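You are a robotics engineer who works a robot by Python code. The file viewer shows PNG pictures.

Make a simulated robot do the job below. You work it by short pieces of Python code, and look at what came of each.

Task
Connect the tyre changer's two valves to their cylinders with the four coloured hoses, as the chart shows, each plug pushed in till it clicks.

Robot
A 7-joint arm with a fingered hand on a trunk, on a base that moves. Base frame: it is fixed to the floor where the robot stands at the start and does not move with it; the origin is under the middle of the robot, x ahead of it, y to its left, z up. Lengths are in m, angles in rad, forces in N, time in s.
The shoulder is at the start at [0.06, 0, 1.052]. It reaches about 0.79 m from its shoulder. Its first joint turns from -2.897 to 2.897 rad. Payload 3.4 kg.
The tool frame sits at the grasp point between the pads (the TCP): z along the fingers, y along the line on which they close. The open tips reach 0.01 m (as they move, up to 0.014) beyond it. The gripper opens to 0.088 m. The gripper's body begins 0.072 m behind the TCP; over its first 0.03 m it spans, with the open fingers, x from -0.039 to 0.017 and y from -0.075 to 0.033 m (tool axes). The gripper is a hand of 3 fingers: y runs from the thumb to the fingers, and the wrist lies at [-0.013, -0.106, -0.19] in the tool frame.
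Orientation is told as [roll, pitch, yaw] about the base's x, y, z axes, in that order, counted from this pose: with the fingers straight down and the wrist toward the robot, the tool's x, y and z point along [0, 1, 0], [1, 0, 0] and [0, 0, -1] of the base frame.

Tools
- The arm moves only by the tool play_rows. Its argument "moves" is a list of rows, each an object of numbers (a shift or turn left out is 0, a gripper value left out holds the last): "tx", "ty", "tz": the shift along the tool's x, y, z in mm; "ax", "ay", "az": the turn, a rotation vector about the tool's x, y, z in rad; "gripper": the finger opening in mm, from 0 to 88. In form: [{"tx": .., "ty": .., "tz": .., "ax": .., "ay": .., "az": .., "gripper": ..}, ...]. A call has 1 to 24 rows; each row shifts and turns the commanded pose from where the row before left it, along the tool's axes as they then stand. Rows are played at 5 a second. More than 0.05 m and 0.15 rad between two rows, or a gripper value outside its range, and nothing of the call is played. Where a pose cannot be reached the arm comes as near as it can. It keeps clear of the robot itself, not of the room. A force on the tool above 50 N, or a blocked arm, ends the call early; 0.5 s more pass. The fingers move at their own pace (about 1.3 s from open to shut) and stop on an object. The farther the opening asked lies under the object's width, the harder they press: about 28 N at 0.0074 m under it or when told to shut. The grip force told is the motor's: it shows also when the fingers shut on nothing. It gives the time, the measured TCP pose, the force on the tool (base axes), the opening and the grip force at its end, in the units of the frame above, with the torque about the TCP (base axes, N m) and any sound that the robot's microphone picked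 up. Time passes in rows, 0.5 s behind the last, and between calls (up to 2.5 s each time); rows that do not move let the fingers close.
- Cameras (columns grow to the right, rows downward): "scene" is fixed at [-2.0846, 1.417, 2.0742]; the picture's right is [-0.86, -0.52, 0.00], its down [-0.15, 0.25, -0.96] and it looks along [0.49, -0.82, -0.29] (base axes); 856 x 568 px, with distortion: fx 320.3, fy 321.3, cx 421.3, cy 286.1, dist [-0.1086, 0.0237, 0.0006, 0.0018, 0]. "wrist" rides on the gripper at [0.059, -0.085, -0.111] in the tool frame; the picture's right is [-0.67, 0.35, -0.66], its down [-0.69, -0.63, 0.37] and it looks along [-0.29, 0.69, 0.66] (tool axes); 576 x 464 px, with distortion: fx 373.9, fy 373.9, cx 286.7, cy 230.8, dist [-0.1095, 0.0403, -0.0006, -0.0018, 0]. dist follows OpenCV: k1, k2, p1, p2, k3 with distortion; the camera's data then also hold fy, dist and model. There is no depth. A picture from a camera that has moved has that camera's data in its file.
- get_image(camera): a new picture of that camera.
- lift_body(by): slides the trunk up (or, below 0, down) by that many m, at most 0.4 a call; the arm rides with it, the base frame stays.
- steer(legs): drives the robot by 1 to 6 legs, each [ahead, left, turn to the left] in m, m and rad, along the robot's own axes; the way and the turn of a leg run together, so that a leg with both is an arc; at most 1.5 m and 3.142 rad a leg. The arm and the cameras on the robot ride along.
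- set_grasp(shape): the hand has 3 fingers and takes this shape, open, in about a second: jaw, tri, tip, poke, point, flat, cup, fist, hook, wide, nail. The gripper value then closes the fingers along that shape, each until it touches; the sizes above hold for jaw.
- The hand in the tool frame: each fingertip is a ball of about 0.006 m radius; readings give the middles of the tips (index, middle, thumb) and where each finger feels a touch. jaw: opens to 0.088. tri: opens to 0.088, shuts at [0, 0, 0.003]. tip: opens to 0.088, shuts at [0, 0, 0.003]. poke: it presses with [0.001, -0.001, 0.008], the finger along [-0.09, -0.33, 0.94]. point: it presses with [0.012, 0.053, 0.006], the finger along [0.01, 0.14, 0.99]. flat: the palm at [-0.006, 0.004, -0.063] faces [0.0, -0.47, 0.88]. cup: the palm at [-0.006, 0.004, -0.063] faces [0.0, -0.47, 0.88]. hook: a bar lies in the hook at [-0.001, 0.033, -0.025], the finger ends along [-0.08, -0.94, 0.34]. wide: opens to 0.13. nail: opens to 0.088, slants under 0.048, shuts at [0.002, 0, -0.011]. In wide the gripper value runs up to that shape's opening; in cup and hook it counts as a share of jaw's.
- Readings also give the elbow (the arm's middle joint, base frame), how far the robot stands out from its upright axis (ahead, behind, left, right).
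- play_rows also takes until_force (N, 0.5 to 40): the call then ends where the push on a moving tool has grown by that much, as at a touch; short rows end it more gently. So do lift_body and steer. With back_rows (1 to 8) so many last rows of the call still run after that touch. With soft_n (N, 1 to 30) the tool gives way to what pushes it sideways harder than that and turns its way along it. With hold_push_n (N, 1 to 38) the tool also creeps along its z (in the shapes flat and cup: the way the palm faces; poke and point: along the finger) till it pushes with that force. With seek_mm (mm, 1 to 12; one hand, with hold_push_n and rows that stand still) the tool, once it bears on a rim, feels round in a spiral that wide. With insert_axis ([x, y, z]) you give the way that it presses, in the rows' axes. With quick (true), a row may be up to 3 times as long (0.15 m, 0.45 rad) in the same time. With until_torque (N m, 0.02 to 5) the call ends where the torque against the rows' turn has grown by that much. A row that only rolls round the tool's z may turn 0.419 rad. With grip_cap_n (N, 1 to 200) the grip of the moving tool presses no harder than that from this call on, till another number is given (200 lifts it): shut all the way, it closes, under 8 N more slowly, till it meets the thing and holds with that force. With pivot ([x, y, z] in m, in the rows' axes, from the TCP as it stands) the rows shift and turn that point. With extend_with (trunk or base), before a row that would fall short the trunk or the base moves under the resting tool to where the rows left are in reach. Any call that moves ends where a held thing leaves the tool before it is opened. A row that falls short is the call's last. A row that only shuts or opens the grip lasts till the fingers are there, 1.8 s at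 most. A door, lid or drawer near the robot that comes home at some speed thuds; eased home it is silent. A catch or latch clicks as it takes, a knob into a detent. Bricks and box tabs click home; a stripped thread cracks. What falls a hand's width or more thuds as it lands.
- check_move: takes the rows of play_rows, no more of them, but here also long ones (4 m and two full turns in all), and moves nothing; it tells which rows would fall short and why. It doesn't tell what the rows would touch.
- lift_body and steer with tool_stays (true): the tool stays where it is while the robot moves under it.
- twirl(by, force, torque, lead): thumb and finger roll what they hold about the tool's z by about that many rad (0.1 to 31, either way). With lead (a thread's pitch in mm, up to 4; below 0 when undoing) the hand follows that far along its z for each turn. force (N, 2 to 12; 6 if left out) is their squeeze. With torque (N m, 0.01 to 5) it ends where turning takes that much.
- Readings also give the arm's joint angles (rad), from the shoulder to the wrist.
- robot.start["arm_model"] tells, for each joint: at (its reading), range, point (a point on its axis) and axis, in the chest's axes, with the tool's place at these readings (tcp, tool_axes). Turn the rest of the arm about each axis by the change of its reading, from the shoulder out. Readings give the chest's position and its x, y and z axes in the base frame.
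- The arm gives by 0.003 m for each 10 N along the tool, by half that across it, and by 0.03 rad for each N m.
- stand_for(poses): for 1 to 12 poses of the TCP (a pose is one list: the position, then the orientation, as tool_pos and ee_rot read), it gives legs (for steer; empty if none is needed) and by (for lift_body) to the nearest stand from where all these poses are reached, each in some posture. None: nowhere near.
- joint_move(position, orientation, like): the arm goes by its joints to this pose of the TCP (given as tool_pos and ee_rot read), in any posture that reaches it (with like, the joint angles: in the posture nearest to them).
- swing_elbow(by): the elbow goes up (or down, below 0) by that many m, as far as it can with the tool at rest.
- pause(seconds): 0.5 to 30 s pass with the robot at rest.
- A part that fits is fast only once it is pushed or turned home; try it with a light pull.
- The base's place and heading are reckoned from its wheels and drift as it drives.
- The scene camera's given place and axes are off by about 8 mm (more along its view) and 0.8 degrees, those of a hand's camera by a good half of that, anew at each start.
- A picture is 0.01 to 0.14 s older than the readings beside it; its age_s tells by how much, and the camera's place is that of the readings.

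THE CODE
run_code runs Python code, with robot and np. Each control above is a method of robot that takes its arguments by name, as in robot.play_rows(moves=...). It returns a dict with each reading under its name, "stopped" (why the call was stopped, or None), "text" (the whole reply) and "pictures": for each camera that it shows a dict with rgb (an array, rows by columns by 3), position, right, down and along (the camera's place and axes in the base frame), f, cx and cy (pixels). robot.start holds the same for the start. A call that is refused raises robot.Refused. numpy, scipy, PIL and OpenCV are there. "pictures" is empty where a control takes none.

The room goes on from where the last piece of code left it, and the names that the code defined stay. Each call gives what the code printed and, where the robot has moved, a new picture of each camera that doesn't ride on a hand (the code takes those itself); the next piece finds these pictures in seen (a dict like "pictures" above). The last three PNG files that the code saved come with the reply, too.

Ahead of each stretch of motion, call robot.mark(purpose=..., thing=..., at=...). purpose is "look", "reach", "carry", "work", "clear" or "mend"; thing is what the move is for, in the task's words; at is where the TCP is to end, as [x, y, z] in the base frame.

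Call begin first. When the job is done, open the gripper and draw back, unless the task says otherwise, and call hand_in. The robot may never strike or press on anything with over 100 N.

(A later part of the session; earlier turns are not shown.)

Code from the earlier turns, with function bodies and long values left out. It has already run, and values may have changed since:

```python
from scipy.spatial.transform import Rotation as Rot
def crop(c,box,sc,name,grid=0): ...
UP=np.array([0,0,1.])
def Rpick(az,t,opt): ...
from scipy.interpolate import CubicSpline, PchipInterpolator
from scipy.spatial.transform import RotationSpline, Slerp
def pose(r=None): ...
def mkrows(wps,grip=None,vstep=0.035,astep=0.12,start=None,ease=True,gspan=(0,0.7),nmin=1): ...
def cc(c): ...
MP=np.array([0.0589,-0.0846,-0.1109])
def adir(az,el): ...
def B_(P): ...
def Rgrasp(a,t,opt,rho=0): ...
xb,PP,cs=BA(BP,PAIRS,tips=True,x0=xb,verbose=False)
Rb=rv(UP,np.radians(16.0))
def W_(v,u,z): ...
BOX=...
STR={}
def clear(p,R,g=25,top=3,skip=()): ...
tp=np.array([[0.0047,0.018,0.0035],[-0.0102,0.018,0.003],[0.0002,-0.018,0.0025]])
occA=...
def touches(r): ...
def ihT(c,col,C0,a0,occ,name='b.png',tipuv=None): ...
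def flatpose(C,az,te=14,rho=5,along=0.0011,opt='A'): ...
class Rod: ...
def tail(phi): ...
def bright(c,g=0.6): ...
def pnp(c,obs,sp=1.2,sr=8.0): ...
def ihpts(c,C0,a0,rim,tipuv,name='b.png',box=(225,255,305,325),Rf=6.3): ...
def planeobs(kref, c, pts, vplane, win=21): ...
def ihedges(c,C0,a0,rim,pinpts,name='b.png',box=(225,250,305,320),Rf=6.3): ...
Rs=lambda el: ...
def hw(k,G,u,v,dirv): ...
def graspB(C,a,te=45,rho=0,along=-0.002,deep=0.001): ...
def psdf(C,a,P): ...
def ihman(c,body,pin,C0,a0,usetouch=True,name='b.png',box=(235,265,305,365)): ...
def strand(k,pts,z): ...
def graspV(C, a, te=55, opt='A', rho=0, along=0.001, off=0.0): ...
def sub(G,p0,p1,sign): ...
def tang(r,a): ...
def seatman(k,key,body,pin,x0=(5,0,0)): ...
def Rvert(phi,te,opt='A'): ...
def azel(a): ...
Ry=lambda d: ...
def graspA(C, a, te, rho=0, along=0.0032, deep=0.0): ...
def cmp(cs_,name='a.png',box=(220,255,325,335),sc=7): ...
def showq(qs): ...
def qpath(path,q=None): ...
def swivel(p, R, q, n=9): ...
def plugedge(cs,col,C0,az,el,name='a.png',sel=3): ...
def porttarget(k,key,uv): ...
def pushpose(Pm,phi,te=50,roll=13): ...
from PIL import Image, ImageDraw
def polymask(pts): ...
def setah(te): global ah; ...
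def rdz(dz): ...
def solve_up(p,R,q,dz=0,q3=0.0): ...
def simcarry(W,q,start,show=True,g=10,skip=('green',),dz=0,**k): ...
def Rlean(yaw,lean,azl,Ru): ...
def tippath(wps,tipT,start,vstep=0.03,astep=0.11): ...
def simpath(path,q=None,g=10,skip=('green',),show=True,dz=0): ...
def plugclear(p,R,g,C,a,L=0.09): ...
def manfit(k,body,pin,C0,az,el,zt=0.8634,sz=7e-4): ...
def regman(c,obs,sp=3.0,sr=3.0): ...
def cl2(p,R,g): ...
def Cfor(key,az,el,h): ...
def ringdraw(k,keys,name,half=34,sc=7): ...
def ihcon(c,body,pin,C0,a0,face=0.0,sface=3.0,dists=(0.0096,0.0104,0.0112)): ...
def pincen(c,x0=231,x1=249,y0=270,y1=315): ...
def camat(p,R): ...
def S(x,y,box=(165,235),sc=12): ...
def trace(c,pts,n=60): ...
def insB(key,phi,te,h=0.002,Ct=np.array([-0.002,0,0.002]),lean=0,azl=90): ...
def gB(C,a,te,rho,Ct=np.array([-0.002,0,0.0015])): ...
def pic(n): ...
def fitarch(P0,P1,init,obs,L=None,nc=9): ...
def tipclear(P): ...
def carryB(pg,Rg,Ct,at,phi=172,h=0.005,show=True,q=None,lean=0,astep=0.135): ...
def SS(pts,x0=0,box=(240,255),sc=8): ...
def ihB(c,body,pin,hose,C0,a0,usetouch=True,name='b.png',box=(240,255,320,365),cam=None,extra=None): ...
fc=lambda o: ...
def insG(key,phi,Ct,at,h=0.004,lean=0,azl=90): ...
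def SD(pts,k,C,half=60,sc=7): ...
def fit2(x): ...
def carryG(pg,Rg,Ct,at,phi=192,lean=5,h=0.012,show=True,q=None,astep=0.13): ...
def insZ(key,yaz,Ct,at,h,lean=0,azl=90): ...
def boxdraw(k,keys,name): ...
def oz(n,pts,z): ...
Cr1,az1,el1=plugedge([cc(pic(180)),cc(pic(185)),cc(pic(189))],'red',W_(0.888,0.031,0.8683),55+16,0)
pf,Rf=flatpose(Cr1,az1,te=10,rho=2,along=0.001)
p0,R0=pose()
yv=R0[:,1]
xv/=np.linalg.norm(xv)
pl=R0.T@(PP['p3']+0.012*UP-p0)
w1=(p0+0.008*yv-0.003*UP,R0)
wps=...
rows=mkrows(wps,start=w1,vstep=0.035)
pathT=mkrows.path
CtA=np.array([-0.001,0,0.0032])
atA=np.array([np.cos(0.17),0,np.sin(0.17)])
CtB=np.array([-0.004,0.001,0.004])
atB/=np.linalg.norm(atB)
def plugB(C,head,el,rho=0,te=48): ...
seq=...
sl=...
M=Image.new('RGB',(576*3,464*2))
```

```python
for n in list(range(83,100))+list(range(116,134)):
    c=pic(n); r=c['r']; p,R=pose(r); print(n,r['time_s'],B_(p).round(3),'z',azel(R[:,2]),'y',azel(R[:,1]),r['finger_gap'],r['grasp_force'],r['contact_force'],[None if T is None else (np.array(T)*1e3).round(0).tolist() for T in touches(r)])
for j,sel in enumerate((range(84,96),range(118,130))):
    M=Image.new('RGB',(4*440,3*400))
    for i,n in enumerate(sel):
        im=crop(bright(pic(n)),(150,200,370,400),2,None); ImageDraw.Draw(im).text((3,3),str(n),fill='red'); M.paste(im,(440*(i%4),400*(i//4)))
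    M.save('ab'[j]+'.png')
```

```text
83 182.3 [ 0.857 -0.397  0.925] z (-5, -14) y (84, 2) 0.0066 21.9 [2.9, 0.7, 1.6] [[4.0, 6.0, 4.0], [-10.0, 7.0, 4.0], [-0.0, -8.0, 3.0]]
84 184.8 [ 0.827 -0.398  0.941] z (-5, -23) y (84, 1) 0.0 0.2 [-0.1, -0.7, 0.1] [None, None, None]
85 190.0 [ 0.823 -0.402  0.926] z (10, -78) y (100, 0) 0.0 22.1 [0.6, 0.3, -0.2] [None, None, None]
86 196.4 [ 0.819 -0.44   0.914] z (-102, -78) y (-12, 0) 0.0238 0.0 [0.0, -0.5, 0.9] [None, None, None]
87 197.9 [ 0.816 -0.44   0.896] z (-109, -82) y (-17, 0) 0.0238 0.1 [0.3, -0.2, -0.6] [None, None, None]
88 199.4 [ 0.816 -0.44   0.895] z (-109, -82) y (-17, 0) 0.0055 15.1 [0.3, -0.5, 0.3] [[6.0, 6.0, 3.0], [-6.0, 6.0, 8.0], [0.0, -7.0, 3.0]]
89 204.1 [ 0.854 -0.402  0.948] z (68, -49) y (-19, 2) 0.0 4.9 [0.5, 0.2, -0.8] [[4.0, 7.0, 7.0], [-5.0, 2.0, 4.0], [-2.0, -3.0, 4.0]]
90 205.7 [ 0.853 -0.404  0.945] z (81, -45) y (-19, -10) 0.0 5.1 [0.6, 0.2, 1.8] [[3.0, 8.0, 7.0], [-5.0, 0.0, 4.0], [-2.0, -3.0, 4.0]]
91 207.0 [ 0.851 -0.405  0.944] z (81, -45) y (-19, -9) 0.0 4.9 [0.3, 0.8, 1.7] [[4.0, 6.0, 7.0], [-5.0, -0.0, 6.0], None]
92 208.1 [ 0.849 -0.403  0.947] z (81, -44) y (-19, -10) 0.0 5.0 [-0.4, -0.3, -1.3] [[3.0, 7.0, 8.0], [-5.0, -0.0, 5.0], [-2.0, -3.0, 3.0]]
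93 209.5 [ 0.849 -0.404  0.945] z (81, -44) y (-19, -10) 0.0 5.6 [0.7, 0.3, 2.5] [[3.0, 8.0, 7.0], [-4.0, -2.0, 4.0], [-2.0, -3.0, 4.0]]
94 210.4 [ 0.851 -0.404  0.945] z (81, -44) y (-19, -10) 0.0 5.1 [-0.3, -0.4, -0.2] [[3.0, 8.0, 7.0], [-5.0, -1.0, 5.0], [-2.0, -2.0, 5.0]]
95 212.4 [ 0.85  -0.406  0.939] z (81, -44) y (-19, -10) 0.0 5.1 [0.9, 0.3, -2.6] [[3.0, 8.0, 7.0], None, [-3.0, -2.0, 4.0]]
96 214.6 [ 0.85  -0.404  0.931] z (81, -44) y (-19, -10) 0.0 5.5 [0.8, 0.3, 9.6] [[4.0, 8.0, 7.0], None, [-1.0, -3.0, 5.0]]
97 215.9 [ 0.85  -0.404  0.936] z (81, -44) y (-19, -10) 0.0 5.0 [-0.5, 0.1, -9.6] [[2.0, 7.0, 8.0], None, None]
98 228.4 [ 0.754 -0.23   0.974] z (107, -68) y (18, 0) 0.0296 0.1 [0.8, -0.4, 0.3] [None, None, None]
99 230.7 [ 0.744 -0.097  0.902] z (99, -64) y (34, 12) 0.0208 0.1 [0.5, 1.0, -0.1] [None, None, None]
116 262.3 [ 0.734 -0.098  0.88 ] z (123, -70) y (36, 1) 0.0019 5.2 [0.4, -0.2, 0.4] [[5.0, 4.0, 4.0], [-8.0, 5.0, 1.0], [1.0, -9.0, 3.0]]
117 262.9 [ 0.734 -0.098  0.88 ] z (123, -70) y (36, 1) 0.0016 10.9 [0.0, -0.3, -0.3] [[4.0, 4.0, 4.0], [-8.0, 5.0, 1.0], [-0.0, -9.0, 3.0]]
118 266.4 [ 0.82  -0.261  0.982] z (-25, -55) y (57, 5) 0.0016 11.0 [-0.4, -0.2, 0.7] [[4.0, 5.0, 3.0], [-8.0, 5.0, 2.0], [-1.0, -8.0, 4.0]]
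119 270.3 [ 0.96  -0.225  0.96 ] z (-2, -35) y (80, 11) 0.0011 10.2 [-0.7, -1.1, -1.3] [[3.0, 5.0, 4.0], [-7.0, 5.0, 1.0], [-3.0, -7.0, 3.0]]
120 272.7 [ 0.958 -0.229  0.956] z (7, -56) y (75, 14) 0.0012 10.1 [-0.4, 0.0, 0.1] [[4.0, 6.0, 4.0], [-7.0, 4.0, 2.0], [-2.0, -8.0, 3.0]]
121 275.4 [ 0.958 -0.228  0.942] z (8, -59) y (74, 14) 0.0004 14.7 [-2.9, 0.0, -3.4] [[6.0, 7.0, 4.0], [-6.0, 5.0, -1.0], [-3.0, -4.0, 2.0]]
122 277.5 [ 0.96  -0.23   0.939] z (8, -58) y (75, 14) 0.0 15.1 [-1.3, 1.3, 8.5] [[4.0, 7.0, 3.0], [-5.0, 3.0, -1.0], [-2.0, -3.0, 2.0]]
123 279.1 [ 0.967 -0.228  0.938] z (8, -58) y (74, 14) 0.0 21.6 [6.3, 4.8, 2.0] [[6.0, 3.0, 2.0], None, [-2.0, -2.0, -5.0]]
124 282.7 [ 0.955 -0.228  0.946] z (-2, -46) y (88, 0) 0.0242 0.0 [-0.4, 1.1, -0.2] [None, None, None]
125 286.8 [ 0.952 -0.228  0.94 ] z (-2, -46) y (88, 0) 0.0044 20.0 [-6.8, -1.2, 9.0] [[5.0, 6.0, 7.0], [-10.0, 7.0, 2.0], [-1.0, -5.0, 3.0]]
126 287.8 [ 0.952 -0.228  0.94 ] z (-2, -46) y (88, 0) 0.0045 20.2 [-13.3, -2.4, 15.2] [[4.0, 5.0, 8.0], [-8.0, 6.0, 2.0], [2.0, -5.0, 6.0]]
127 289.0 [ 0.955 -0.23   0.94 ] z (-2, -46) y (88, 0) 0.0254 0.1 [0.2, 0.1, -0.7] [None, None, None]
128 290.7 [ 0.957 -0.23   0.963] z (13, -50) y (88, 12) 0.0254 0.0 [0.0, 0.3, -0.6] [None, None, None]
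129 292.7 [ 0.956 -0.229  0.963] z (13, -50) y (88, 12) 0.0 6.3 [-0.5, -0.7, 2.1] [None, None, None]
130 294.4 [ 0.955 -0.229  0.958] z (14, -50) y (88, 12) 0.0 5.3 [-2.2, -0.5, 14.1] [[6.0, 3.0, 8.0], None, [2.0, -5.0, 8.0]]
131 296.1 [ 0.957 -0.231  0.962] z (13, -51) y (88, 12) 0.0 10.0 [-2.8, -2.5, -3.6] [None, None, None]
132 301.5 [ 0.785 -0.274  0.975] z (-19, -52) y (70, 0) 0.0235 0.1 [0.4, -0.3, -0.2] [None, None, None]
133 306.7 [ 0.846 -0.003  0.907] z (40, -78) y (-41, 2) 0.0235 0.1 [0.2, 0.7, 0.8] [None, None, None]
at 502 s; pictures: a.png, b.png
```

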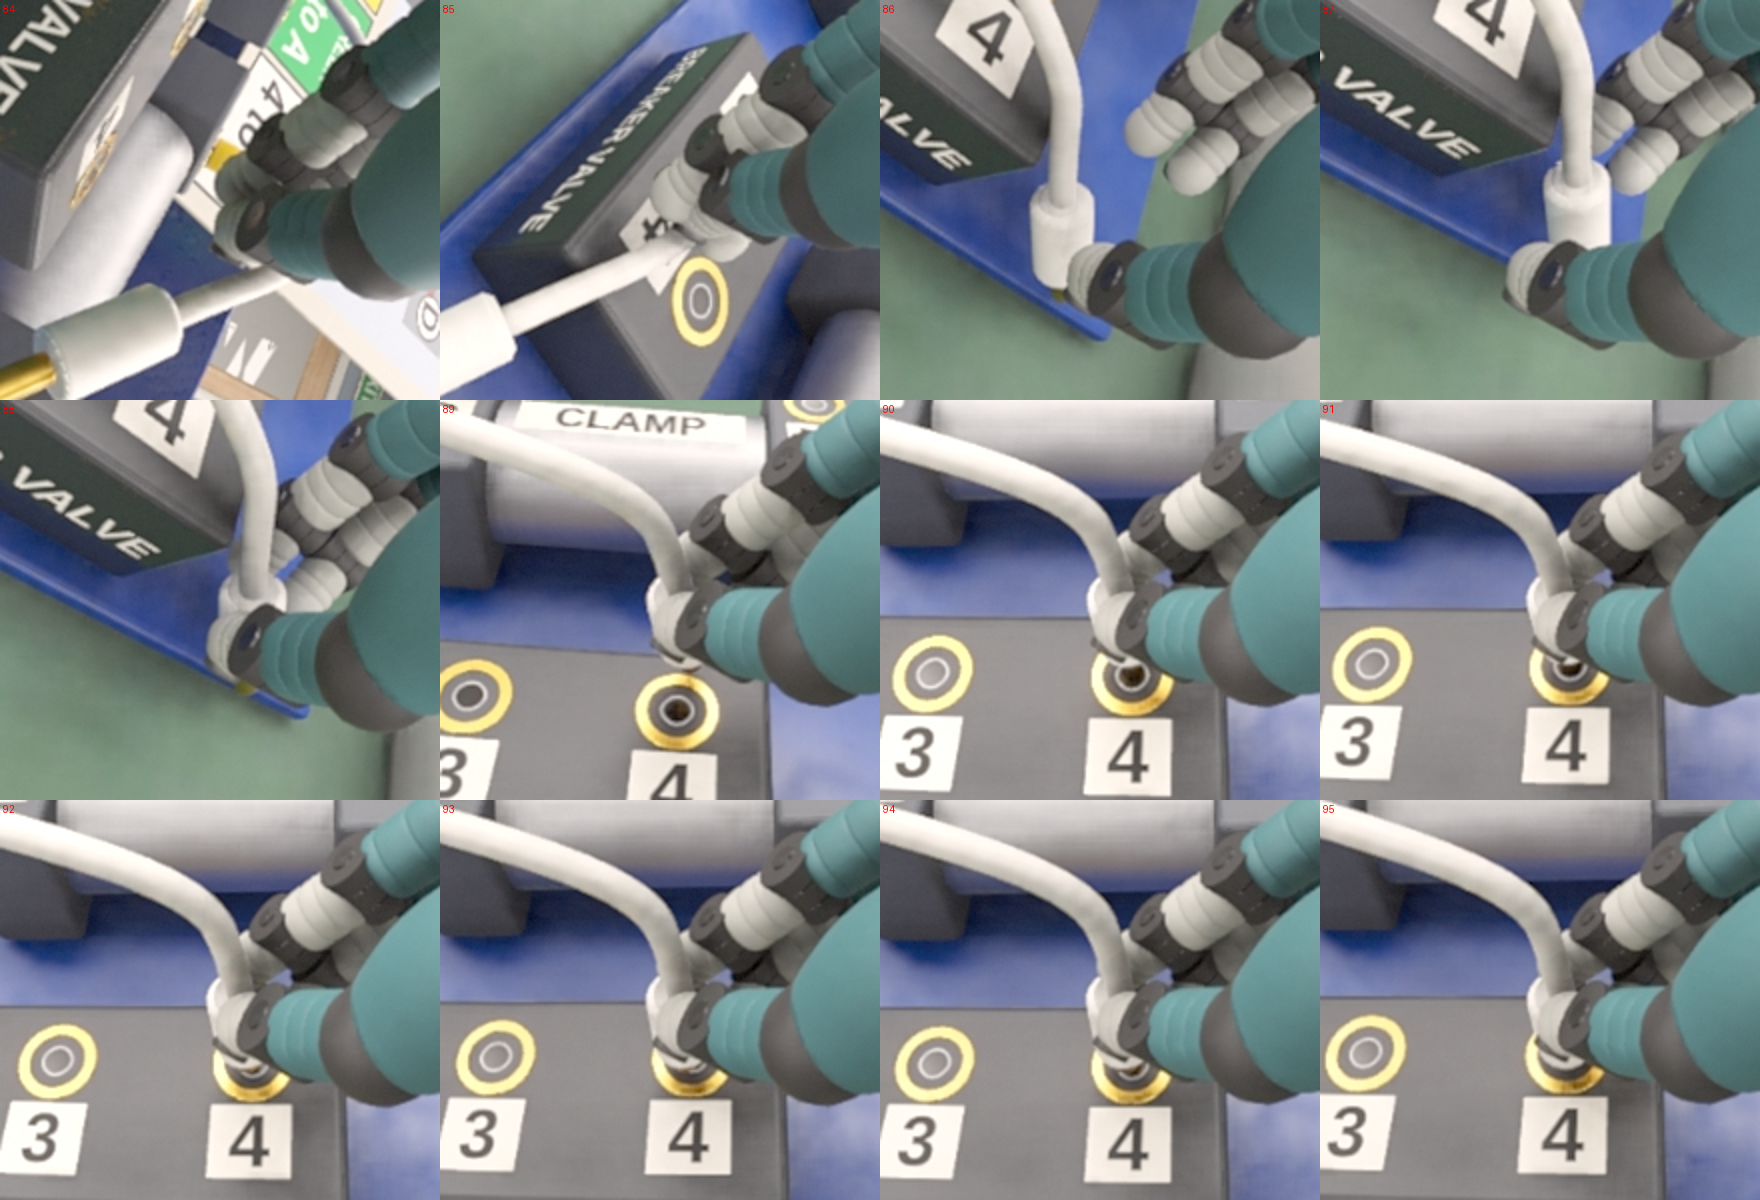

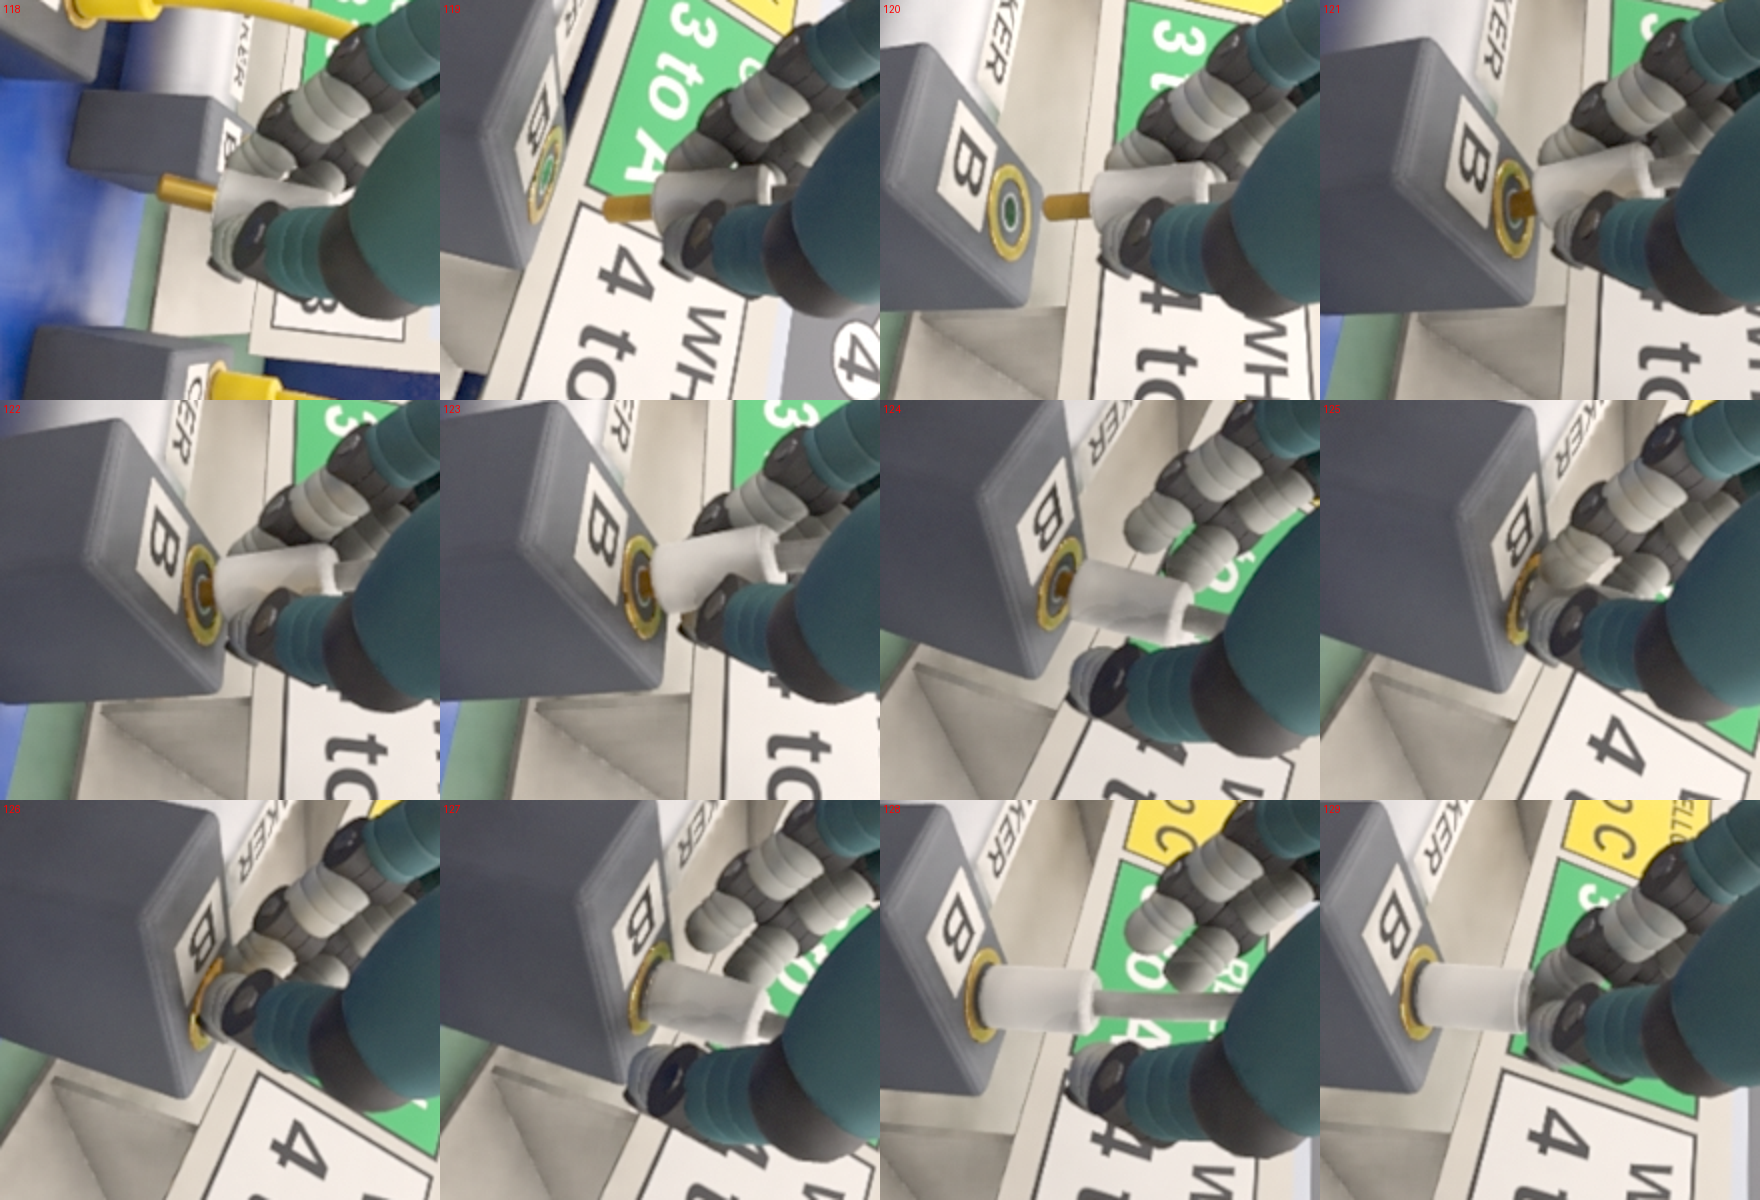

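```python
for n in list(range(5,38))+list(range(45,66))+list(range(99,118))+list(range(133,146)):
    c=pic(n); r=c['r']; p,R=pose(r)
    if r['grasp_force']>0.5: print(n,r['time_s'],B_(p).round(3),'x',azel(R[:,0]),'y',azel(R[:,1]),r['finger_gap'],r['grasp_force'],[None if T is None else (np.array(T)*1e3).round(0).tolist() for T in touches(r)],(r['stopped'] or '')[-30:])
sel=[n for n in list(range(5,38))+list(range(45,66)) if pic(n)['r']['grasp_force']>0.5][:32]
M=Image.new('RGB',(8*230,4*230))
for i,n in enumerate(sel):
    im=crop(bright(pic(n)),(165,185,395,415),1,None); ImageDraw.Draw(im).text((3,3),str(n),fill='red'); M.paste(im,(230*(i%8),230*(i//8)))
M.save('a.png')
```

```text
6 13.4 [ 0.741 -0.427  0.872] x (86, -40) y (0, 4) 0.0043 28.5 [None, None, None] 
7 13.4 [ 0.741 -0.427  0.872] x (86, -40) y (0, 4) 0.0043 28.5 [None, None, None] 
10 20.6 [ 0.714 -0.432  0.872] x (89, -25) y (1, 3) 0.0103 8.3 [[5.0, 6.0, 3.0], [-8.0, 5.0, 4.0], [2.0, -7.0, 3.0]] 
16 33.7 [ 0.744 -0.431  0.86 ] x (97, -36) y (9, 3) 0.0097 3.2 [[3.0, 5.0, -9.0], None, [3.0, -9.0, -12.0]] 
17 34.7 [ 0.745 -0.433  0.874] x (96, -36) y (9, 3) 0.0085 3.0 [[2.0, 5.0, -11.0], None, [1.0, -9.0, -12.0]] 
18 34.7 [ 0.745 -0.433  0.874] x (96, -36) y (9, 3) 0.0085 3.0 [[2.0, 5.0, -11.0], None, [1.0, -9.0, -12.0]] 
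19 36.6 [ 0.746 -0.432  0.874] x (97, -36) y (9, 3) 0.0085 3.2 [[2.0, 5.0, -11.0], None, [1.0, -9.0, -12.0]] 
20 37.4 [ 0.746 -0.432  0.874] x (97, -36) y (9, 3) 0.0077 5.4 [[2.0, 5.0, -11.0], None, [2.0, -9.0, -14.0]] 
21 40.4 [ 0.766 -0.354  0.96 ] x (83, 14) y (-9, 9) 0.0 8.6 [None, [-8.0, 2.0, -26.0], [3.0, -4.0, -14.0]] 
22 40.4 [ 0.766 -0.354  0.96 ] x (83, 14) y (-9, 9) 0.0 8.6 [None, [-8.0, 2.0, -26.0], [3.0, -4.0, -14.0]] 
23 48.2 [ 0.745 -0.414  0.893] x (89, -14) y (0, 5) 0.0 7.4 [None, [-7.0, -2.0, -29.0], None] d pose is now the measured one
28 59.4 [ 0.741 -0.399  0.873] x (82, -25) y (-5, 5) 0.0057 14.0 [[6.0, 8.0, 6.0], [-8.0, 5.0, 5.0], [-0.0, -8.0, 3.0]] 
29 60.8 [ 0.74  -0.398  0.891] x (82, -25) y (-5, 5) 0.0061 9.6 [[4.0, 6.0, 4.0], [-8.0, 4.0, 5.0], [0.0, -8.0, 3.0]] 
30 63.3 [ 0.766 -0.394  0.956] x (73, 3) y (-17, 11) 0.0061 10.7 [[5.0, 6.0, 4.0], [-8.0, 5.0, 4.0], [0.0, -8.0, 3.0]] 
31 66.7 [ 0.876 -0.359  0.998] x (59, 48) y (-38, 7) 0.0002 5.8 [None, None, None] d pose is now the measured one
32 66.7 [ 0.876 -0.359  0.998] x (59, 48) y (-38, 7) 0.0002 5.8 [None, None, None] d pose is now the measured one
48 107.4 [ 0.915 -0.27   0.905] x (66, 2) y (-24, -1) 0.0001 19.8 [None, None, None] 
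49 107.4 [ 0.915 -0.27   0.905] x (66, 2) y (-24, -1) 0.0001 19.8 [None, None, None] 
61 133.0 [ 0.8   -0.274  0.876] x (-165, 16) y (103, 7) 0.0118 22.0 [[5.0, 6.0, 6.0], [-11.0, 10.0, 3.0], [-0.0, -5.0, 2.0]] 
62 134.6 [ 0.8   -0.272  0.891] x (-165, 16) y (103, 7) 0.0031 7.0 [None, None, None] d pose is now the measured one
101 234.1 [ 0.743 -0.084  0.877] x (124, 24) y (32, 4) 0.0045 21.8 [[4.0, 2.0, 4.0], [-8.0, 6.0, 3.0], [-1.0, -8.0, 3.0]] 
103 239.2 [ 0.743 -0.087  0.875] x (123, 17) y (32, 3) 0.0011 21.9 [None, None, None] 
106 245.4 [ 0.738 -0.085  0.878] x (124, 37) y (32, 3) 0.004 22.0 [[-1.0, 4.0, 7.0], [-8.0, 6.0, 4.0], [-3.0, -6.0, 7.0]] 
109 251.0 [ 0.734 -0.093  0.877] x (127, 20) y (36, 4) 0.0087 4.1 [[5.0, 4.0, 4.0], [-9.0, 6.0, 2.0], [0.0, -8.0, 4.0]] 
110 253.8 [ 0.733 -0.096  0.876] x (127, 20) y (36, 4) 0.005 3.5 [[4.0, 6.0, 5.0], [-8.0, 7.0, 3.0], [-1.0, -7.0, 5.0]] 
111 254.4 [ 0.733 -0.096  0.876] x (127, 20) y (36, 4) 0.0051 11.6 [[4.0, 6.0, 5.0], [-10.0, 6.0, 3.0], [-2.0, -7.0, 4.0]] 
112 256.2 [ 0.734 -0.095  0.88 ] x (127, 20) y (36, 4) 0.0031 13.2 [[3.0, 3.0, 7.0], [-10.0, 6.0, 5.0], [0.0, -4.0, 6.0]] 
115 261.5 [ 0.735 -0.099  0.875] x (127, 20) y (37, 1) 0.0029 4.7 [[5.0, 4.0, 4.0], [-8.0, 4.0, 1.0], [1.0, -10.0, 3.0]] 
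116 262.3 [ 0.734 -0.098  0.88 ] x (127, 20) y (36, 1) 0.0019 5.2 [[5.0, 4.0, 4.0], [-8.0, 5.0, 1.0], [1.0, -9.0, 3.0]] 
117 262.9 [ 0.734 -0.098  0.88 ] x (127, 20) y (36, 1) 0.0016 10.9 [[4.0, 4.0, 4.0], [-8.0, 5.0, 1.0], [-0.0, -9.0, 3.0]] 
135 310.2 [0.858 0.004 0.871] x (43, 7) y (-48, 2) 0.0083 3.9 [[5.0, 6.0, 4.0], [-11.0, 6.0, 6.0], [-0.0, -8.0, 3.0]] 
136 310.9 [0.858 0.004 0.871] x (42, 7) y (-48, 2) 0.0086 11.8 [[4.0, 5.0, 3.0], [-10.0, 6.0, 4.0], [0.0, -8.0, 3.0]] 
137 315.5 [ 0.93  -0.063  0.965] x (100, -63) y (17, 3) 0.0068 11.4 [[5.0, 8.0, 3.0], None, [-2.0, -5.0, 2.0]] 
138 319.3 [ 0.931 -0.063  0.965] x (100, -63) y (17, 3) 0.0001 12.0 [None, None, None] d pose is now the measured one
140 325.5 [ 0.913 -0.011  0.871] x (50, 7) y (-41, 2) 0.0112 4.1 [[5.0, 6.0, 3.0], [-11.0, 5.0, 5.0], [1.0, -8.0, 3.0]] 
141 329.9 [ 0.856 -0.086  0.917] x (77, 10) y (-13, -1) 0.0094 11.8 [[6.0, 6.0, 4.0], [-9.0, 5.0, 3.0], [1.0, -9.0, 2.0]] 
145 337.3 [ 0.872 -0.058  0.88 ] x (57, 22) y (-41, 18) 0.0109 3.8 [None, [-13.0, 10.0, 12.0], None]
at 502 s; pictures: a.png
```

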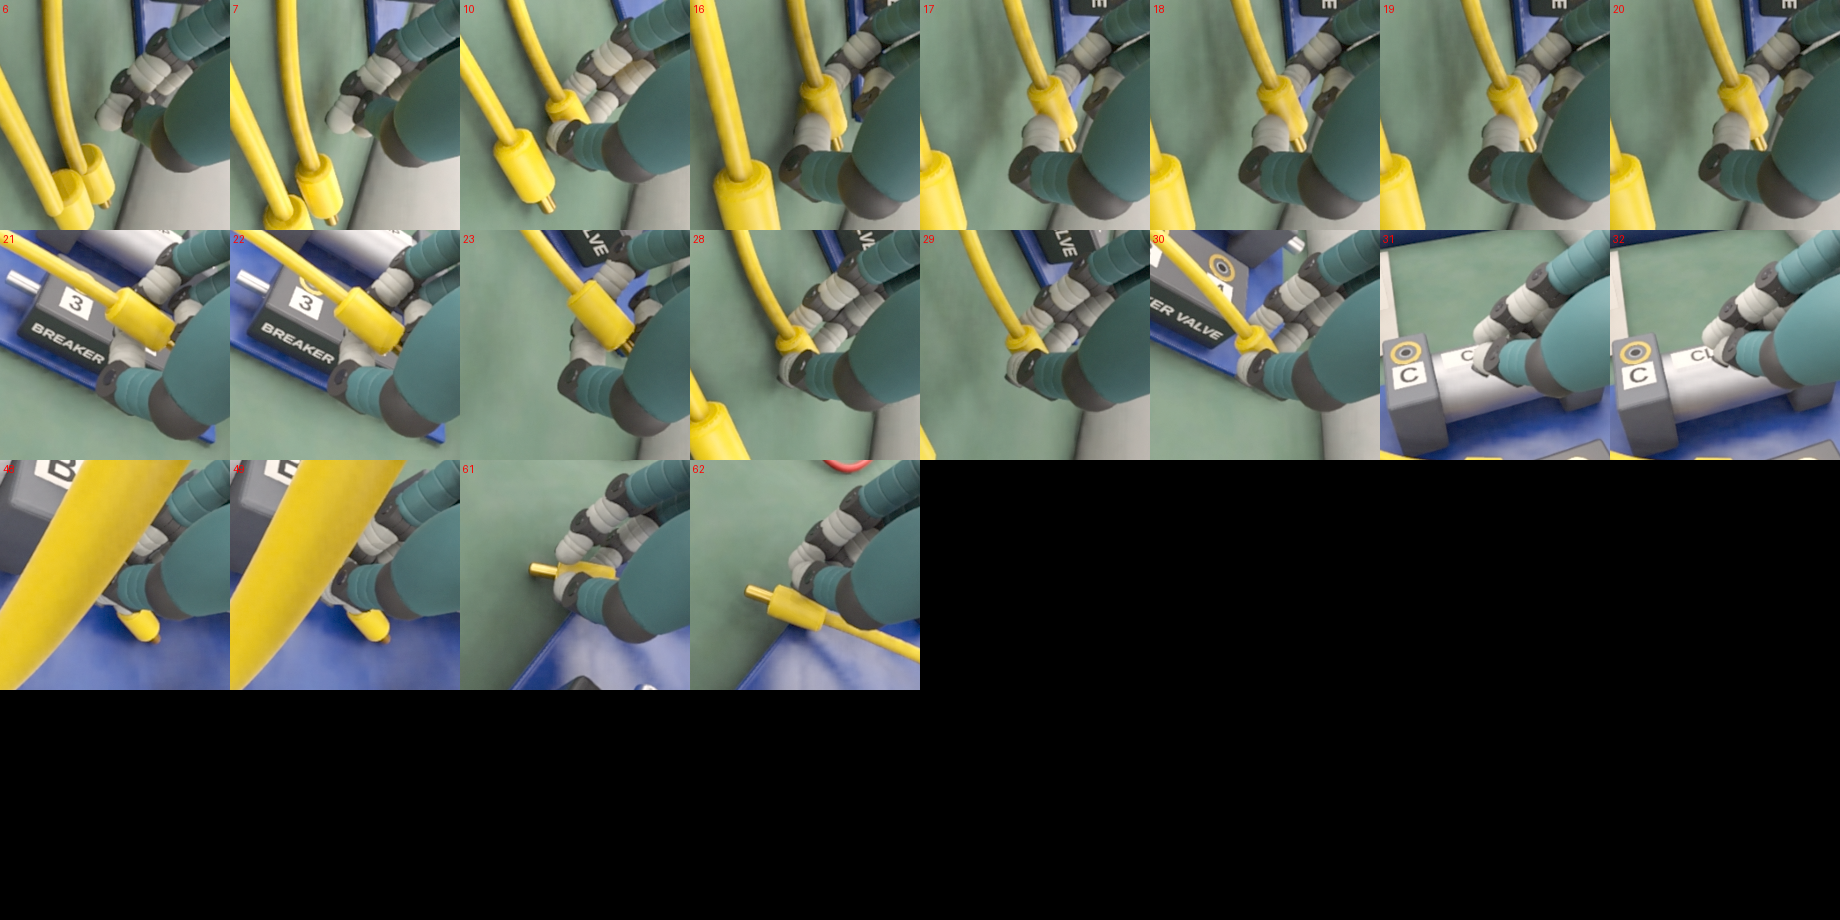

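```python
CN=W_(0.7175,0.052,0.8683); hN=103
pn,Rn=flatpose(CN,hN+16,te=3,rho=1,along=-0.001,opt='B'); print(((pn+tp@Rn.T)[:,2]-0.8615)*1e3,(Rn.T@(CN-pn)*1e3).round(1))
for q3 in (-0.6,-0.3,0,0.3,0.6):
    q,c_=solve_up(pn,Rn,[-0.5,0.8,q3,1.3,0.3,1.3,2.9],q3=q3); print(q3,q.round(2),round(c_,6))
CtF=Rn.T@(CN-pn)
def flatB(C,head,el,rho=0):
    R=Rgrasp(adir(head+16,el),3,'B',rho); return W_(*C)-R@CtF,R
WP=[((0.70,0.045,0.89),108,0,0),((0.67,0.01,0.915),122,0,0),((0.65,-0.06,0.935),148,0,0),((0.645,-0.16,0.95),180,0,0),((0.67,-0.28,0.96),218,0,0),((0.73,-0.40,0.97),252,-4,0),((0.81,-0.468,0.98),277,-10,0),((0.86,-0.467,0.955),287,-18,0),((0.865,-0.46,0.89),288,-30,0)]
rows=mkrows([flatB(*w) for w in WP],start=(pn,Rn),vstep=0.04,astep=0.14); print(len(rows))
q,c_=solve_up(pn,Rn,[-0.5,0.8,0,1.3,0.3,1.3,2.9],q3=0.3)
q=simpath(mkrows.path,q=q,g=10,skip=())
```

```text
[6.         7.2789257  6.60566674] [-0.8  0.   2.7]
-0.6 [-0.9   1.15 -0.6   0.88  0.74  1.88  3.32] 0.0
-0.3 [-0.77  1.1  -0.3   0.88  0.52  1.82  3.41] 0.0
0 [-0.64  1.08  0.    0.88  0.29  1.78  3.5 ] 0.0
0.3 [-0.5   1.1   0.3   0.88  0.07  1.76  3.61] 0.0
0.6 [-0.37  1.15  0.6   0.88 -0.16  1.76  3.72] 0.0
28
[0.7068 0.0476 0.8851] [-0.92  1.05 -0.53  1.    0.64  1.84  3.  ] 9.2 0.28 dq 0.83 [(14.5, 'table', 'index'), (73.9, 'cloth', 'middle')]
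[0.6898 0.0357 0.9021] [-1.14  1.05 -0.87  1.14  0.77  1.91  3.  ] 2.0 0.06 dq 0.33 [(31.3, 'table', 'index'), (88.5, 'cloth', 'middle')]
[0.6732 0.0157 0.9148] [-1.24  0.96 -0.91  1.3   0.67  1.87  2.91] 0.0 0.0 dq 0.16 [(44.1, 'table', 'index'), (110.3, 'cloth', 'thumb')]
[ 0.6664 -0.0051  0.923 ] [-1.3   0.9  -0.94  1.41  0.56  1.83  2.77] 0.0 0.0 dq 0.14 [(52.3, 'table', 'index'), (131.2, 'cloth', 'thumb')]
[ 0.6607 -0.0252  0.9292] [-1.37  0.83 -0.97  1.51  0.45  1.77  2.64] 0.0 0.0 dq 0.13 [(58.5, 'table', 'index'), (149.2, 'green', 'cam')]
[ 0.6551 -0.0452  0.9343] [-1.43  0.76 -0.99  1.62  0.35  1.7   2.53] 0.0 0.0 dq 0.11 [(63.6, 'table', 'index'), (152.3, 'green', 'cam')]
[ 0.6494 -0.0662  0.9388] [-1.5   0.69 -1.03  1.73  0.25  1.62  2.43] 0.0 0.0 dq 0.11 [(68.1, 'table', 'index'), (155.4, 'green', 'cam')]
[ 0.6459 -0.0888  0.9429] [-1.57  0.6  -1.07  1.84  0.13  1.54  2.35] 0.0 0.0 dq 0.11 [(72.2, 'table', 'index'), (156.4, 'green', 'cam')]
[ 0.6448 -0.1128  0.9467] [-1.64  0.51 -1.12  1.95  0.01  1.45  2.27] 0.0 0.0 dq 0.12 [(75.9, 'table', 'index'), (155.3, 'green', 'cam')]
[ 0.6451 -0.1371  0.9499] [-1.73  0.4  -1.18  2.06 -0.12  1.36  2.22] 0.0 0.0 dq 0.14 [(79.2, 'table', 'index'), (153.7, 'green', 'cam')]
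[ 0.646  -0.161   0.9527] [-1.83  0.27 -1.28  2.16 -0.29  1.29  2.2 ] 0.0 0.0 dq 0.17 [(82.0, 'table', 'index'), (153.1, 'green', 'cam')]
[ 0.6479 -0.1843  0.9551] [-2.05 -0.02 -1.45  2.25 -0.59  1.31  2.3 ] 0.0 0.0 dq 0.3 [(84.3, 'table', 'index'), (153.0, 'green', 'cam')]
[ 0.6516 -0.2078  0.9571] [-1.93 -0.38 -1.28  2.34 -0.92  1.45  2.39] 0.0 0.0 dq 0.36 [(86.3, 'table', 'index'), (147.6, 'green', 'indexP')]
[ 0.6569 -0.2315  0.9589] [-1.76 -0.51 -1.17  2.42 -1.07  1.45  2.29] 0.0 0.0 dq 0.17 [(88.2, 'table', 'index'), (136.6, 'green', 'indexP')]
[ 0.6634 -0.2555  0.9607] [-1.62 -0.64 -1.11  2.48 -1.22  1.45  2.14] 0.0 0.0 dq 0.15 [(90.0, 'table', 'index'), (126.4, 'green', 'indexP')]
[ 0.671  -0.2801  0.9627] [-1.5  -0.77 -1.08  2.52 -1.35  1.42  1.97] 0.0 0.0 dq 0.18 [(92.0, 'table', 'index'), (118.4, 'green', 'indexP')]
[ 0.6802 -0.3065  0.9648] [-1.37 -0.9  -1.08  2.54 -1.47  1.36  1.75] 0.0 0.0 dq 0.21 [(94.1, 'table', 'index'), (112.7, 'green', 'indexP')]
[ 0.6917 -0.3346  0.9669] [-1.27 -1.01 -1.12  2.52 -1.56  1.28  1.51] 0.0 0.0 dq 0.24 [(96.3, 'table', 'index'), (107.9, 'green', 'indexP')]
[ 0.7056 -0.3624  0.9691] [-1.21 -1.11 -1.18  2.46 -1.6   1.19  1.26] 0.0 0.0 dq 0.26 [(98.5, 'table', 'index'), (102.1, 'green', 'indexP')]
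[ 0.7216 -0.3881  0.9715] [-1.2  -1.18 -1.23  2.37 -1.59  1.11  0.99] 0.0 0.0 dq 0.26 [(89.5, 'white', 'index'), (97.0, 'V34', 'index')]
[ 0.7401 -0.4111  0.9743] [-1.23 -1.25 -1.29  2.24 -1.53  1.06  0.73] 0.0 0.0 dq 0.27 [(74.7, 'white', 'index'), (87.0, 'V34', 'index')]
[ 0.762  -0.4352  0.9781] [-1.3  -1.32 -1.32  2.06 -1.43  1.05  0.45] 0.0 0.0 dq 0.28 [(65.2, 'white', 'index'), (77.7, 'V34', 'index')]
[ 0.7867 -0.4561  0.9815] [-1.41 -1.38 -1.34  1.85 -1.34  1.09  0.18] 0.0 0.0 dq 0.27 [(63.2, 'white', 'index'), (76.4, 'V34', 'index')]
[ 0.8135 -0.4684  0.9825] [-1.54 -1.43 -1.34  1.62 -1.25  1.15 -0.05] 0.0 0.0 dq 0.23 [(63.5, 'white', 'index'), (70.0, 'tray', 'middle')]
[ 0.8491 -0.4692  0.9696] [-1.73 -1.47 -1.38  1.35 -1.14  1.21 -0.25] 0.2 0.0 dq 0.28 [(58.3, 'white', 'index'), (59.7, 'w4plug', 'index')]
[ 0.8619 -0.465   0.9464] [-1.82 -1.47 -1.48  1.18 -0.98  1.22 -0.4 ] 2.0 0.01 dq 0.17 [(34.0, 'cylCD', 'middle'), (47.8, 'V34', 'index')]
[ 0.8646 -0.4617  0.9139] [-1.87 -1.47 -1.61  1.08 -0.8   1.2  -0.49] 4.2 0.01 dq 0.18 [(9.4, 'cylCD', 'index'), (27.5, 'V34', 'index')]
[ 0.8651 -0.4605  0.8927] [-1.9  -1.47 -1.71  1.01 -0.68  1.19 -0.57] 4.4 0.01 dq 0.13 [(5.7, 'cylCD', 'index'), (11.2, 'plate', 'middle')]
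at 502 s; pictures: none, as the robot has not moved
```

```python
from scipy.optimize import minimize
class Rod:
    def __init__(s,pts,ell=0.15,ds=0.012,mu=0.6,mp=3.0):
        pts=np.array(pts,float); t=np.r_[0,np.cumsum(np.linalg.norm(np.diff(pts,axis=0),axis=1))]; s.n=int(round(t[-1]/ds))+1; s.ds=t[-1]/(s.n-1)
        s.X=PchipInterpolator(t,pts)(np.linspace(0,t[-1],s.n)); s.EI=ell**3; s.mu=mu
        s.w=np.ones(s.n)*s.ds; s.r=np.ones(s.n)*0.0028; s.kb=np.ones(s.n-2)
        for i in (1,2,3): s.w[i]*=mp; s.w[-1-i]*=mp; s.r[i]=s.r[-1-i]=0.0068
        s.kb[:2]=s.kb[-2:]=20; s.N=np.zeros(s.n); s.obst()
    def obst(s,skip=()):
        s.B=np.array([BOX[k] for k in ('table','plate','V12','V34','cylAB','cylCD','tray')],float); s.B[1:,2,0]=0.8
        Q=[];R=[]
        for k,(L,rr) in STR.items():
            if k in skip: continue
            L=np.array(L)@Rb; t=np.r_[0,np.cumsum(np.linalg.norm(np.diff(L,axis=0),axis=1))]; u=np.arange(0,t[-1],0.004); Q.append(np.c_[[np.interp(u,t,L[:,j]) for j in range(3)]].T); R+= [rr+0.003]*len(u)
        from scipy.spatial import cKDTree
        s.Q=np.concatenate(Q); s.QR=np.array(R); s.tree=cKDTree(s.Q)
    def eg(s,x,X0,fix):
        X=x.reshape(-1,3); G=np.zeros_like(X); e=np.diff(X,axis=0); l=np.linalg.norm(e,axis=1); t=e/l[:,None]; ks=300.
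        E=0.5*ks*((l-s.ds)**2).sum(); g=(ks*(l-s.ds))[:,None]*t
        c=(t[:-1]*t[1:]).sum(1); kb=s.EI/s.ds*s.kb; E+=(kb*(1-c)).sum()
        g[:-1]+=-(kb/l[:-1])[:,None]*(t[1:]-c[:,None]*t[:-1]); g[1:]+=-(kb/l[1:])[:,None]*(t[:-1]-c[:,None]*t[1:])
        G[1:]+=g; G[:-1]-=g; E+=(s.w*(X[:,2]-0.86)).sum(); G[:,2]+=s.w; kc=100.; N=np.zeros(s.n)
        for b in s.B:
            q=np.maximum(b[:,0]-X,X-b[:,1]); sg=np.where(X-b[:,1]>b[:,0]-X,1.,-1.); qo=np.maximum(q,0); d=np.linalg.norm(qo,axis=1); ins=d==0
            n=qo*sg/np.maximum(d,1e-12)[:,None]; j=q.argmax(1); n[ins]=0; n[ins,j[ins]]=sg[ins,j[ins]]; d=np.where(ins,q.max(1),d); pen=np.maximum(s.r-d,0); E+=0.5*kc*(pen**2).sum(); G-=kc*pen[:,None]*n; N+=kc*pen
        d,i=s.tree.query(X); pen=np.maximum(s.r+s.QR[i]-d,0); E+=0.5*kc*0.5*(pen**2).sum(); G-=0.5*kc*(pen/d)[:,None]*(X-s.Q[i])
        D=X-X0; m=np.sqrt((D*D).sum(1)+1e-7); f=s.mu*s.N+0.02*s.w; E+=(f*m).sum(); G+=(f/m)[:,None]*D; s.Nn=N
        s.F=[]
        for i,P in fix: d=X[i]-P; E+=150*d@d; G[i]+=300*d; s.F.append(-300*d)
        return E*1e3,G.ravel()*1e3
    def step(s,fix,it=400):
        X0=s.X.copy(); o=minimize(lambda y:(lambda r:(r[0],r[1]*1e-2))(s.eg(y*1e-2,X0,fix)),s.X.ravel()*1e2,jac=True,method='L-BFGS-B',options=dict(maxiter=it,maxcor=25,ftol=1e-12,gtol=1e-5)); s.X=o.x.reshape(-1,3)*1e-2; s.eg(s.X.ravel(),X0,fix); s.N=0.5*s.N+0.5*s.Nn
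red0=[(0.9017,0.0497,0.868),(0.8815,0.0203,0.868),(0.864,-0.008,0.868),(0.848,-0.05,0.871),(0.835,-0.091,0.871),(0.813,-0.134,0.871),(0.798,-0.15,0.867),(0.78,-0.157,0.865),(0.766,-0.153,0.865),(0.752,-0.133,0.865),(0.744,-0.102,0.865),(0.732,-0.001,0.866),(0.72,0.04,0.868),(0.712,0.075,0.868)]
import time; t0=time.time()
rod=Rod(red0); rod.N=rod.w.copy(); print(rod.n,rod.ds*(rod.n-1))
for i in range(3): rod.step([])
print(rod.X[::4].round(3),time.time()-t0)
```

```text
43 0.4983852986539789
[[ 1.004  0.002  0.867]
 [ 0.966 -0.026  0.869]
 [ 0.927 -0.053  0.87 ]
 [ 0.887 -0.076  0.871]
 [ 0.844 -0.092  0.871]
 [ 0.8   -0.096  0.869]
 [ 0.756 -0.087  0.866]
 [ 0.716 -0.066  0.864]
 [ 0.681 -0.037  0.864]
 [ 0.649 -0.003  0.865]
 [ 0.619  0.034  0.868]] 1.6452081203460693
at 502 s; pictures: none, as the robot has not moved
```

```python
pf,Rf=flatpose(Cr1,az1,te=7,rho=2,along=0.001); CtF=Rf.T@(Cr1-pf); print((CtF*1e3).round(1))
def flatA(C,head,el,rho=0,te=7):
    R=Rgrasp(adir(head+16,el),te,'A',rho); return W_(*C)-R@CtF,R
WP=[((0.875,0.018,0.892),52,0,0),((0.835,-0.03,0.925),38,0,-6),((0.785,-0.11,0.945),15,0,-16),((0.755,-0.22,0.955),-12,-3,-26),((0.75,-0.34,0.965),-38,-8,-32),((0.785,-0.44,0.975),-58,-14,-34),((0.845,-0.468,0.96),-68,-18,-34),((0.862,-0.462,0.90),-70,-22,-34)]
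rows=mkrows([flatA(*w) for w in WP],start=(pf,Rf),vstep=0.036,astep=0.13); print(len(rows))
qF,c_=solve_up(pf,Rf,[-0.66,0.83,0,1.35,-0.91,0.79,1.92],q3=0.0)
q=simpath(mkrows.path,q=qF,g=10,skip=())
```

```text
[-0.8 -0.   3.1]
23
[0.8818 0.0247 0.8846] [-0.66  0.82  0.01  1.32 -0.84  0.88  1.85] 0.0 0.0 dq 0.05 [(13.0, 'table', 'middle'), (53.0, 'plate', 'middle')]
[0.8679 0.0105 0.9035] [-0.64  0.73  0.02  1.38 -0.78  0.93  1.86] 0.0 0.0 dq 0.08 [(31.5, 'table', 'middle'), (52.8, 'plate', 'middle')]
[ 0.8487 -0.0125  0.9199] [-0.62  0.63  0.03  1.48 -0.72  0.98  1.9 ] 0.0 0.0 dq 0.1 [(47.3, 'table', 'middle'), (48.9, 'plate', 'middle')]
[ 0.8313 -0.0359  0.9303] [-0.59  0.54  0.03  1.57 -0.65  1.01  1.94] 0.0 0.0 dq 0.09 [(51.0, 'plate', 'middle'), (51.0, 'sp12', 'middle')]
[ 0.8149 -0.0578  0.9374] [-0.56  0.46  0.02  1.66 -0.59  1.02  1.99] 0.0 0.0 dq 0.09 [(46.2, 'V12', 'middle'), (48.7, 'sp12', 'middle')]
[ 0.7997 -0.0799  0.9428] [-0.52  0.39  0.01  1.74 -0.53  1.03  2.03] 0.0 0.0 dq 0.08 [(42.1, 'V12', 'middle'), (50.8, 'sp12', 'index')]
[ 0.7881 -0.1034  0.947 ] [-0.48  0.33 -0.    1.8  -0.46  1.03  2.05] 0.0 0.0 dq 0.07 [(40.1, 'V12', 'index'), (59.3, 'sp12', 'index')]
[ 0.7805 -0.1291  0.9502] [-0.43  0.27 -0.03  1.85 -0.4   1.03  2.07] 0.0 0.0 dq 0.06 [(44.6, 'V12', 'index'), (55.9, 'yellow', 'indexP')]
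[ 0.7731 -0.1554  0.9526] [-0.38  0.23 -0.05  1.9  -0.35  1.03  2.07] 0.0 0.0 dq 0.06 [(51.6, 'V12', 'index'), (52.6, 'green', 'cam')]
[ 0.7658 -0.1823  0.9547] [-0.33  0.19 -0.09  1.94 -0.29  1.04  2.07] 0.0 0.0 dq 0.06 [(29.7, 'green', 'cam'), (58.8, 'V12', 'index')]
[ 0.7584 -0.2097  0.9568] [-0.28  0.15 -0.12  1.97 -0.23  1.04  2.06] 0.0 0.0 dq 0.06 [(15.1, 'green', 'cam'), (35.9, 'yellow', 'cam')]
[ 0.7518 -0.2379  0.9592] [-0.22  0.12 -0.17  1.99 -0.18  1.05  2.06] 0.0 0.0 dq 0.05 [(14.5, 'green', 'cam'), (15.0, 'yellow', 'cam')]
[ 0.7483 -0.2682  0.9616] [-0.17  0.12 -0.21  1.99 -0.14  1.07  2.05] 0.0 0.0 dq 0.06 [(9.9, 'yellow', 'cam'), (32.8, 'green', 'cam')]
[ 0.7477 -0.2996  0.964 ] [-0.11  0.14 -0.26  1.96 -0.09  1.1   2.03] 0.0 0.0 dq 0.06 [(27.5, 'yellow', 'cam'), (28.6, 'white', 'cam')]
[ 0.7489 -0.331   0.9666] [-0.04  0.17 -0.31  1.91 -0.03  1.13  2.01] 0.0 0.0 dq 0.06 [(37.1, 'white', 'cam'), (58.9, 'yellow', 'cam')]
[ 0.7521 -0.3638  0.9698] [ 0.02  0.23 -0.35  1.84  0.03  1.18  1.99] 0.0 0.0 dq 0.08 [(62.4, 'white', 'cam'), (79.6, 'green', 'thumb')]
[ 0.7602 -0.4011  0.9739] [ 0.1   0.32 -0.39  1.71  0.1   1.25  1.97] 0.0 0.0 dq 0.13 [(78.0, 'white', 'thumb'), (79.5, 'V34', 'index')]
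[ 0.7747 -0.4324  0.977 ] [ 0.17  0.44 -0.41  1.54  0.17  1.34  1.98] 0.0 0.0 dq 0.17 [(71.1, 'white', 'thumb'), (74.9, 'V34', 'index')]
[ 0.7994 -0.4506  0.9761] [ 0.23  0.59 -0.41  1.34  0.25  1.44  2.04] 0.0 0.0 dq 0.2 [(62.5, 'white', 'thumb'), (68.4, 'V34', 'middle')]
[ 0.8342 -0.4663  0.9677] [ 0.3   0.78 -0.4   1.05  0.33  1.56  2.12] 0.0 0.0 dq 0.29 [(53.4, 'tray', 'indexP'), (60.4, 'w4plug', 'middle')]
[ 0.8503 -0.4707  0.9515] [ 0.34  0.91 -0.38  0.88  0.38  1.62  2.18] 0.0 0.0 dq 0.16 [(44.0, 'tray', 'indexP'), (51.3, 'V34', 'middle')]
[ 0.8585 -0.4678  0.9217] [ 0.36  1.   -0.36  0.83  0.41  1.61  2.21] 0.0 0.0 dq 0.09 [(32.6, 'V34', 'middle'), (33.9, 'tray', 'indexP')]
[ 0.8608 -0.4639  0.9022] [ 0.36  1.03 -0.35  0.83  0.43  1.59  2.21] 0.0 0.0 dq 0.04 [(18.8, 'plate', 'index'), (25.3, 'table', 'index')]
at 502 s; pictures: none, as the robot has not moved
```

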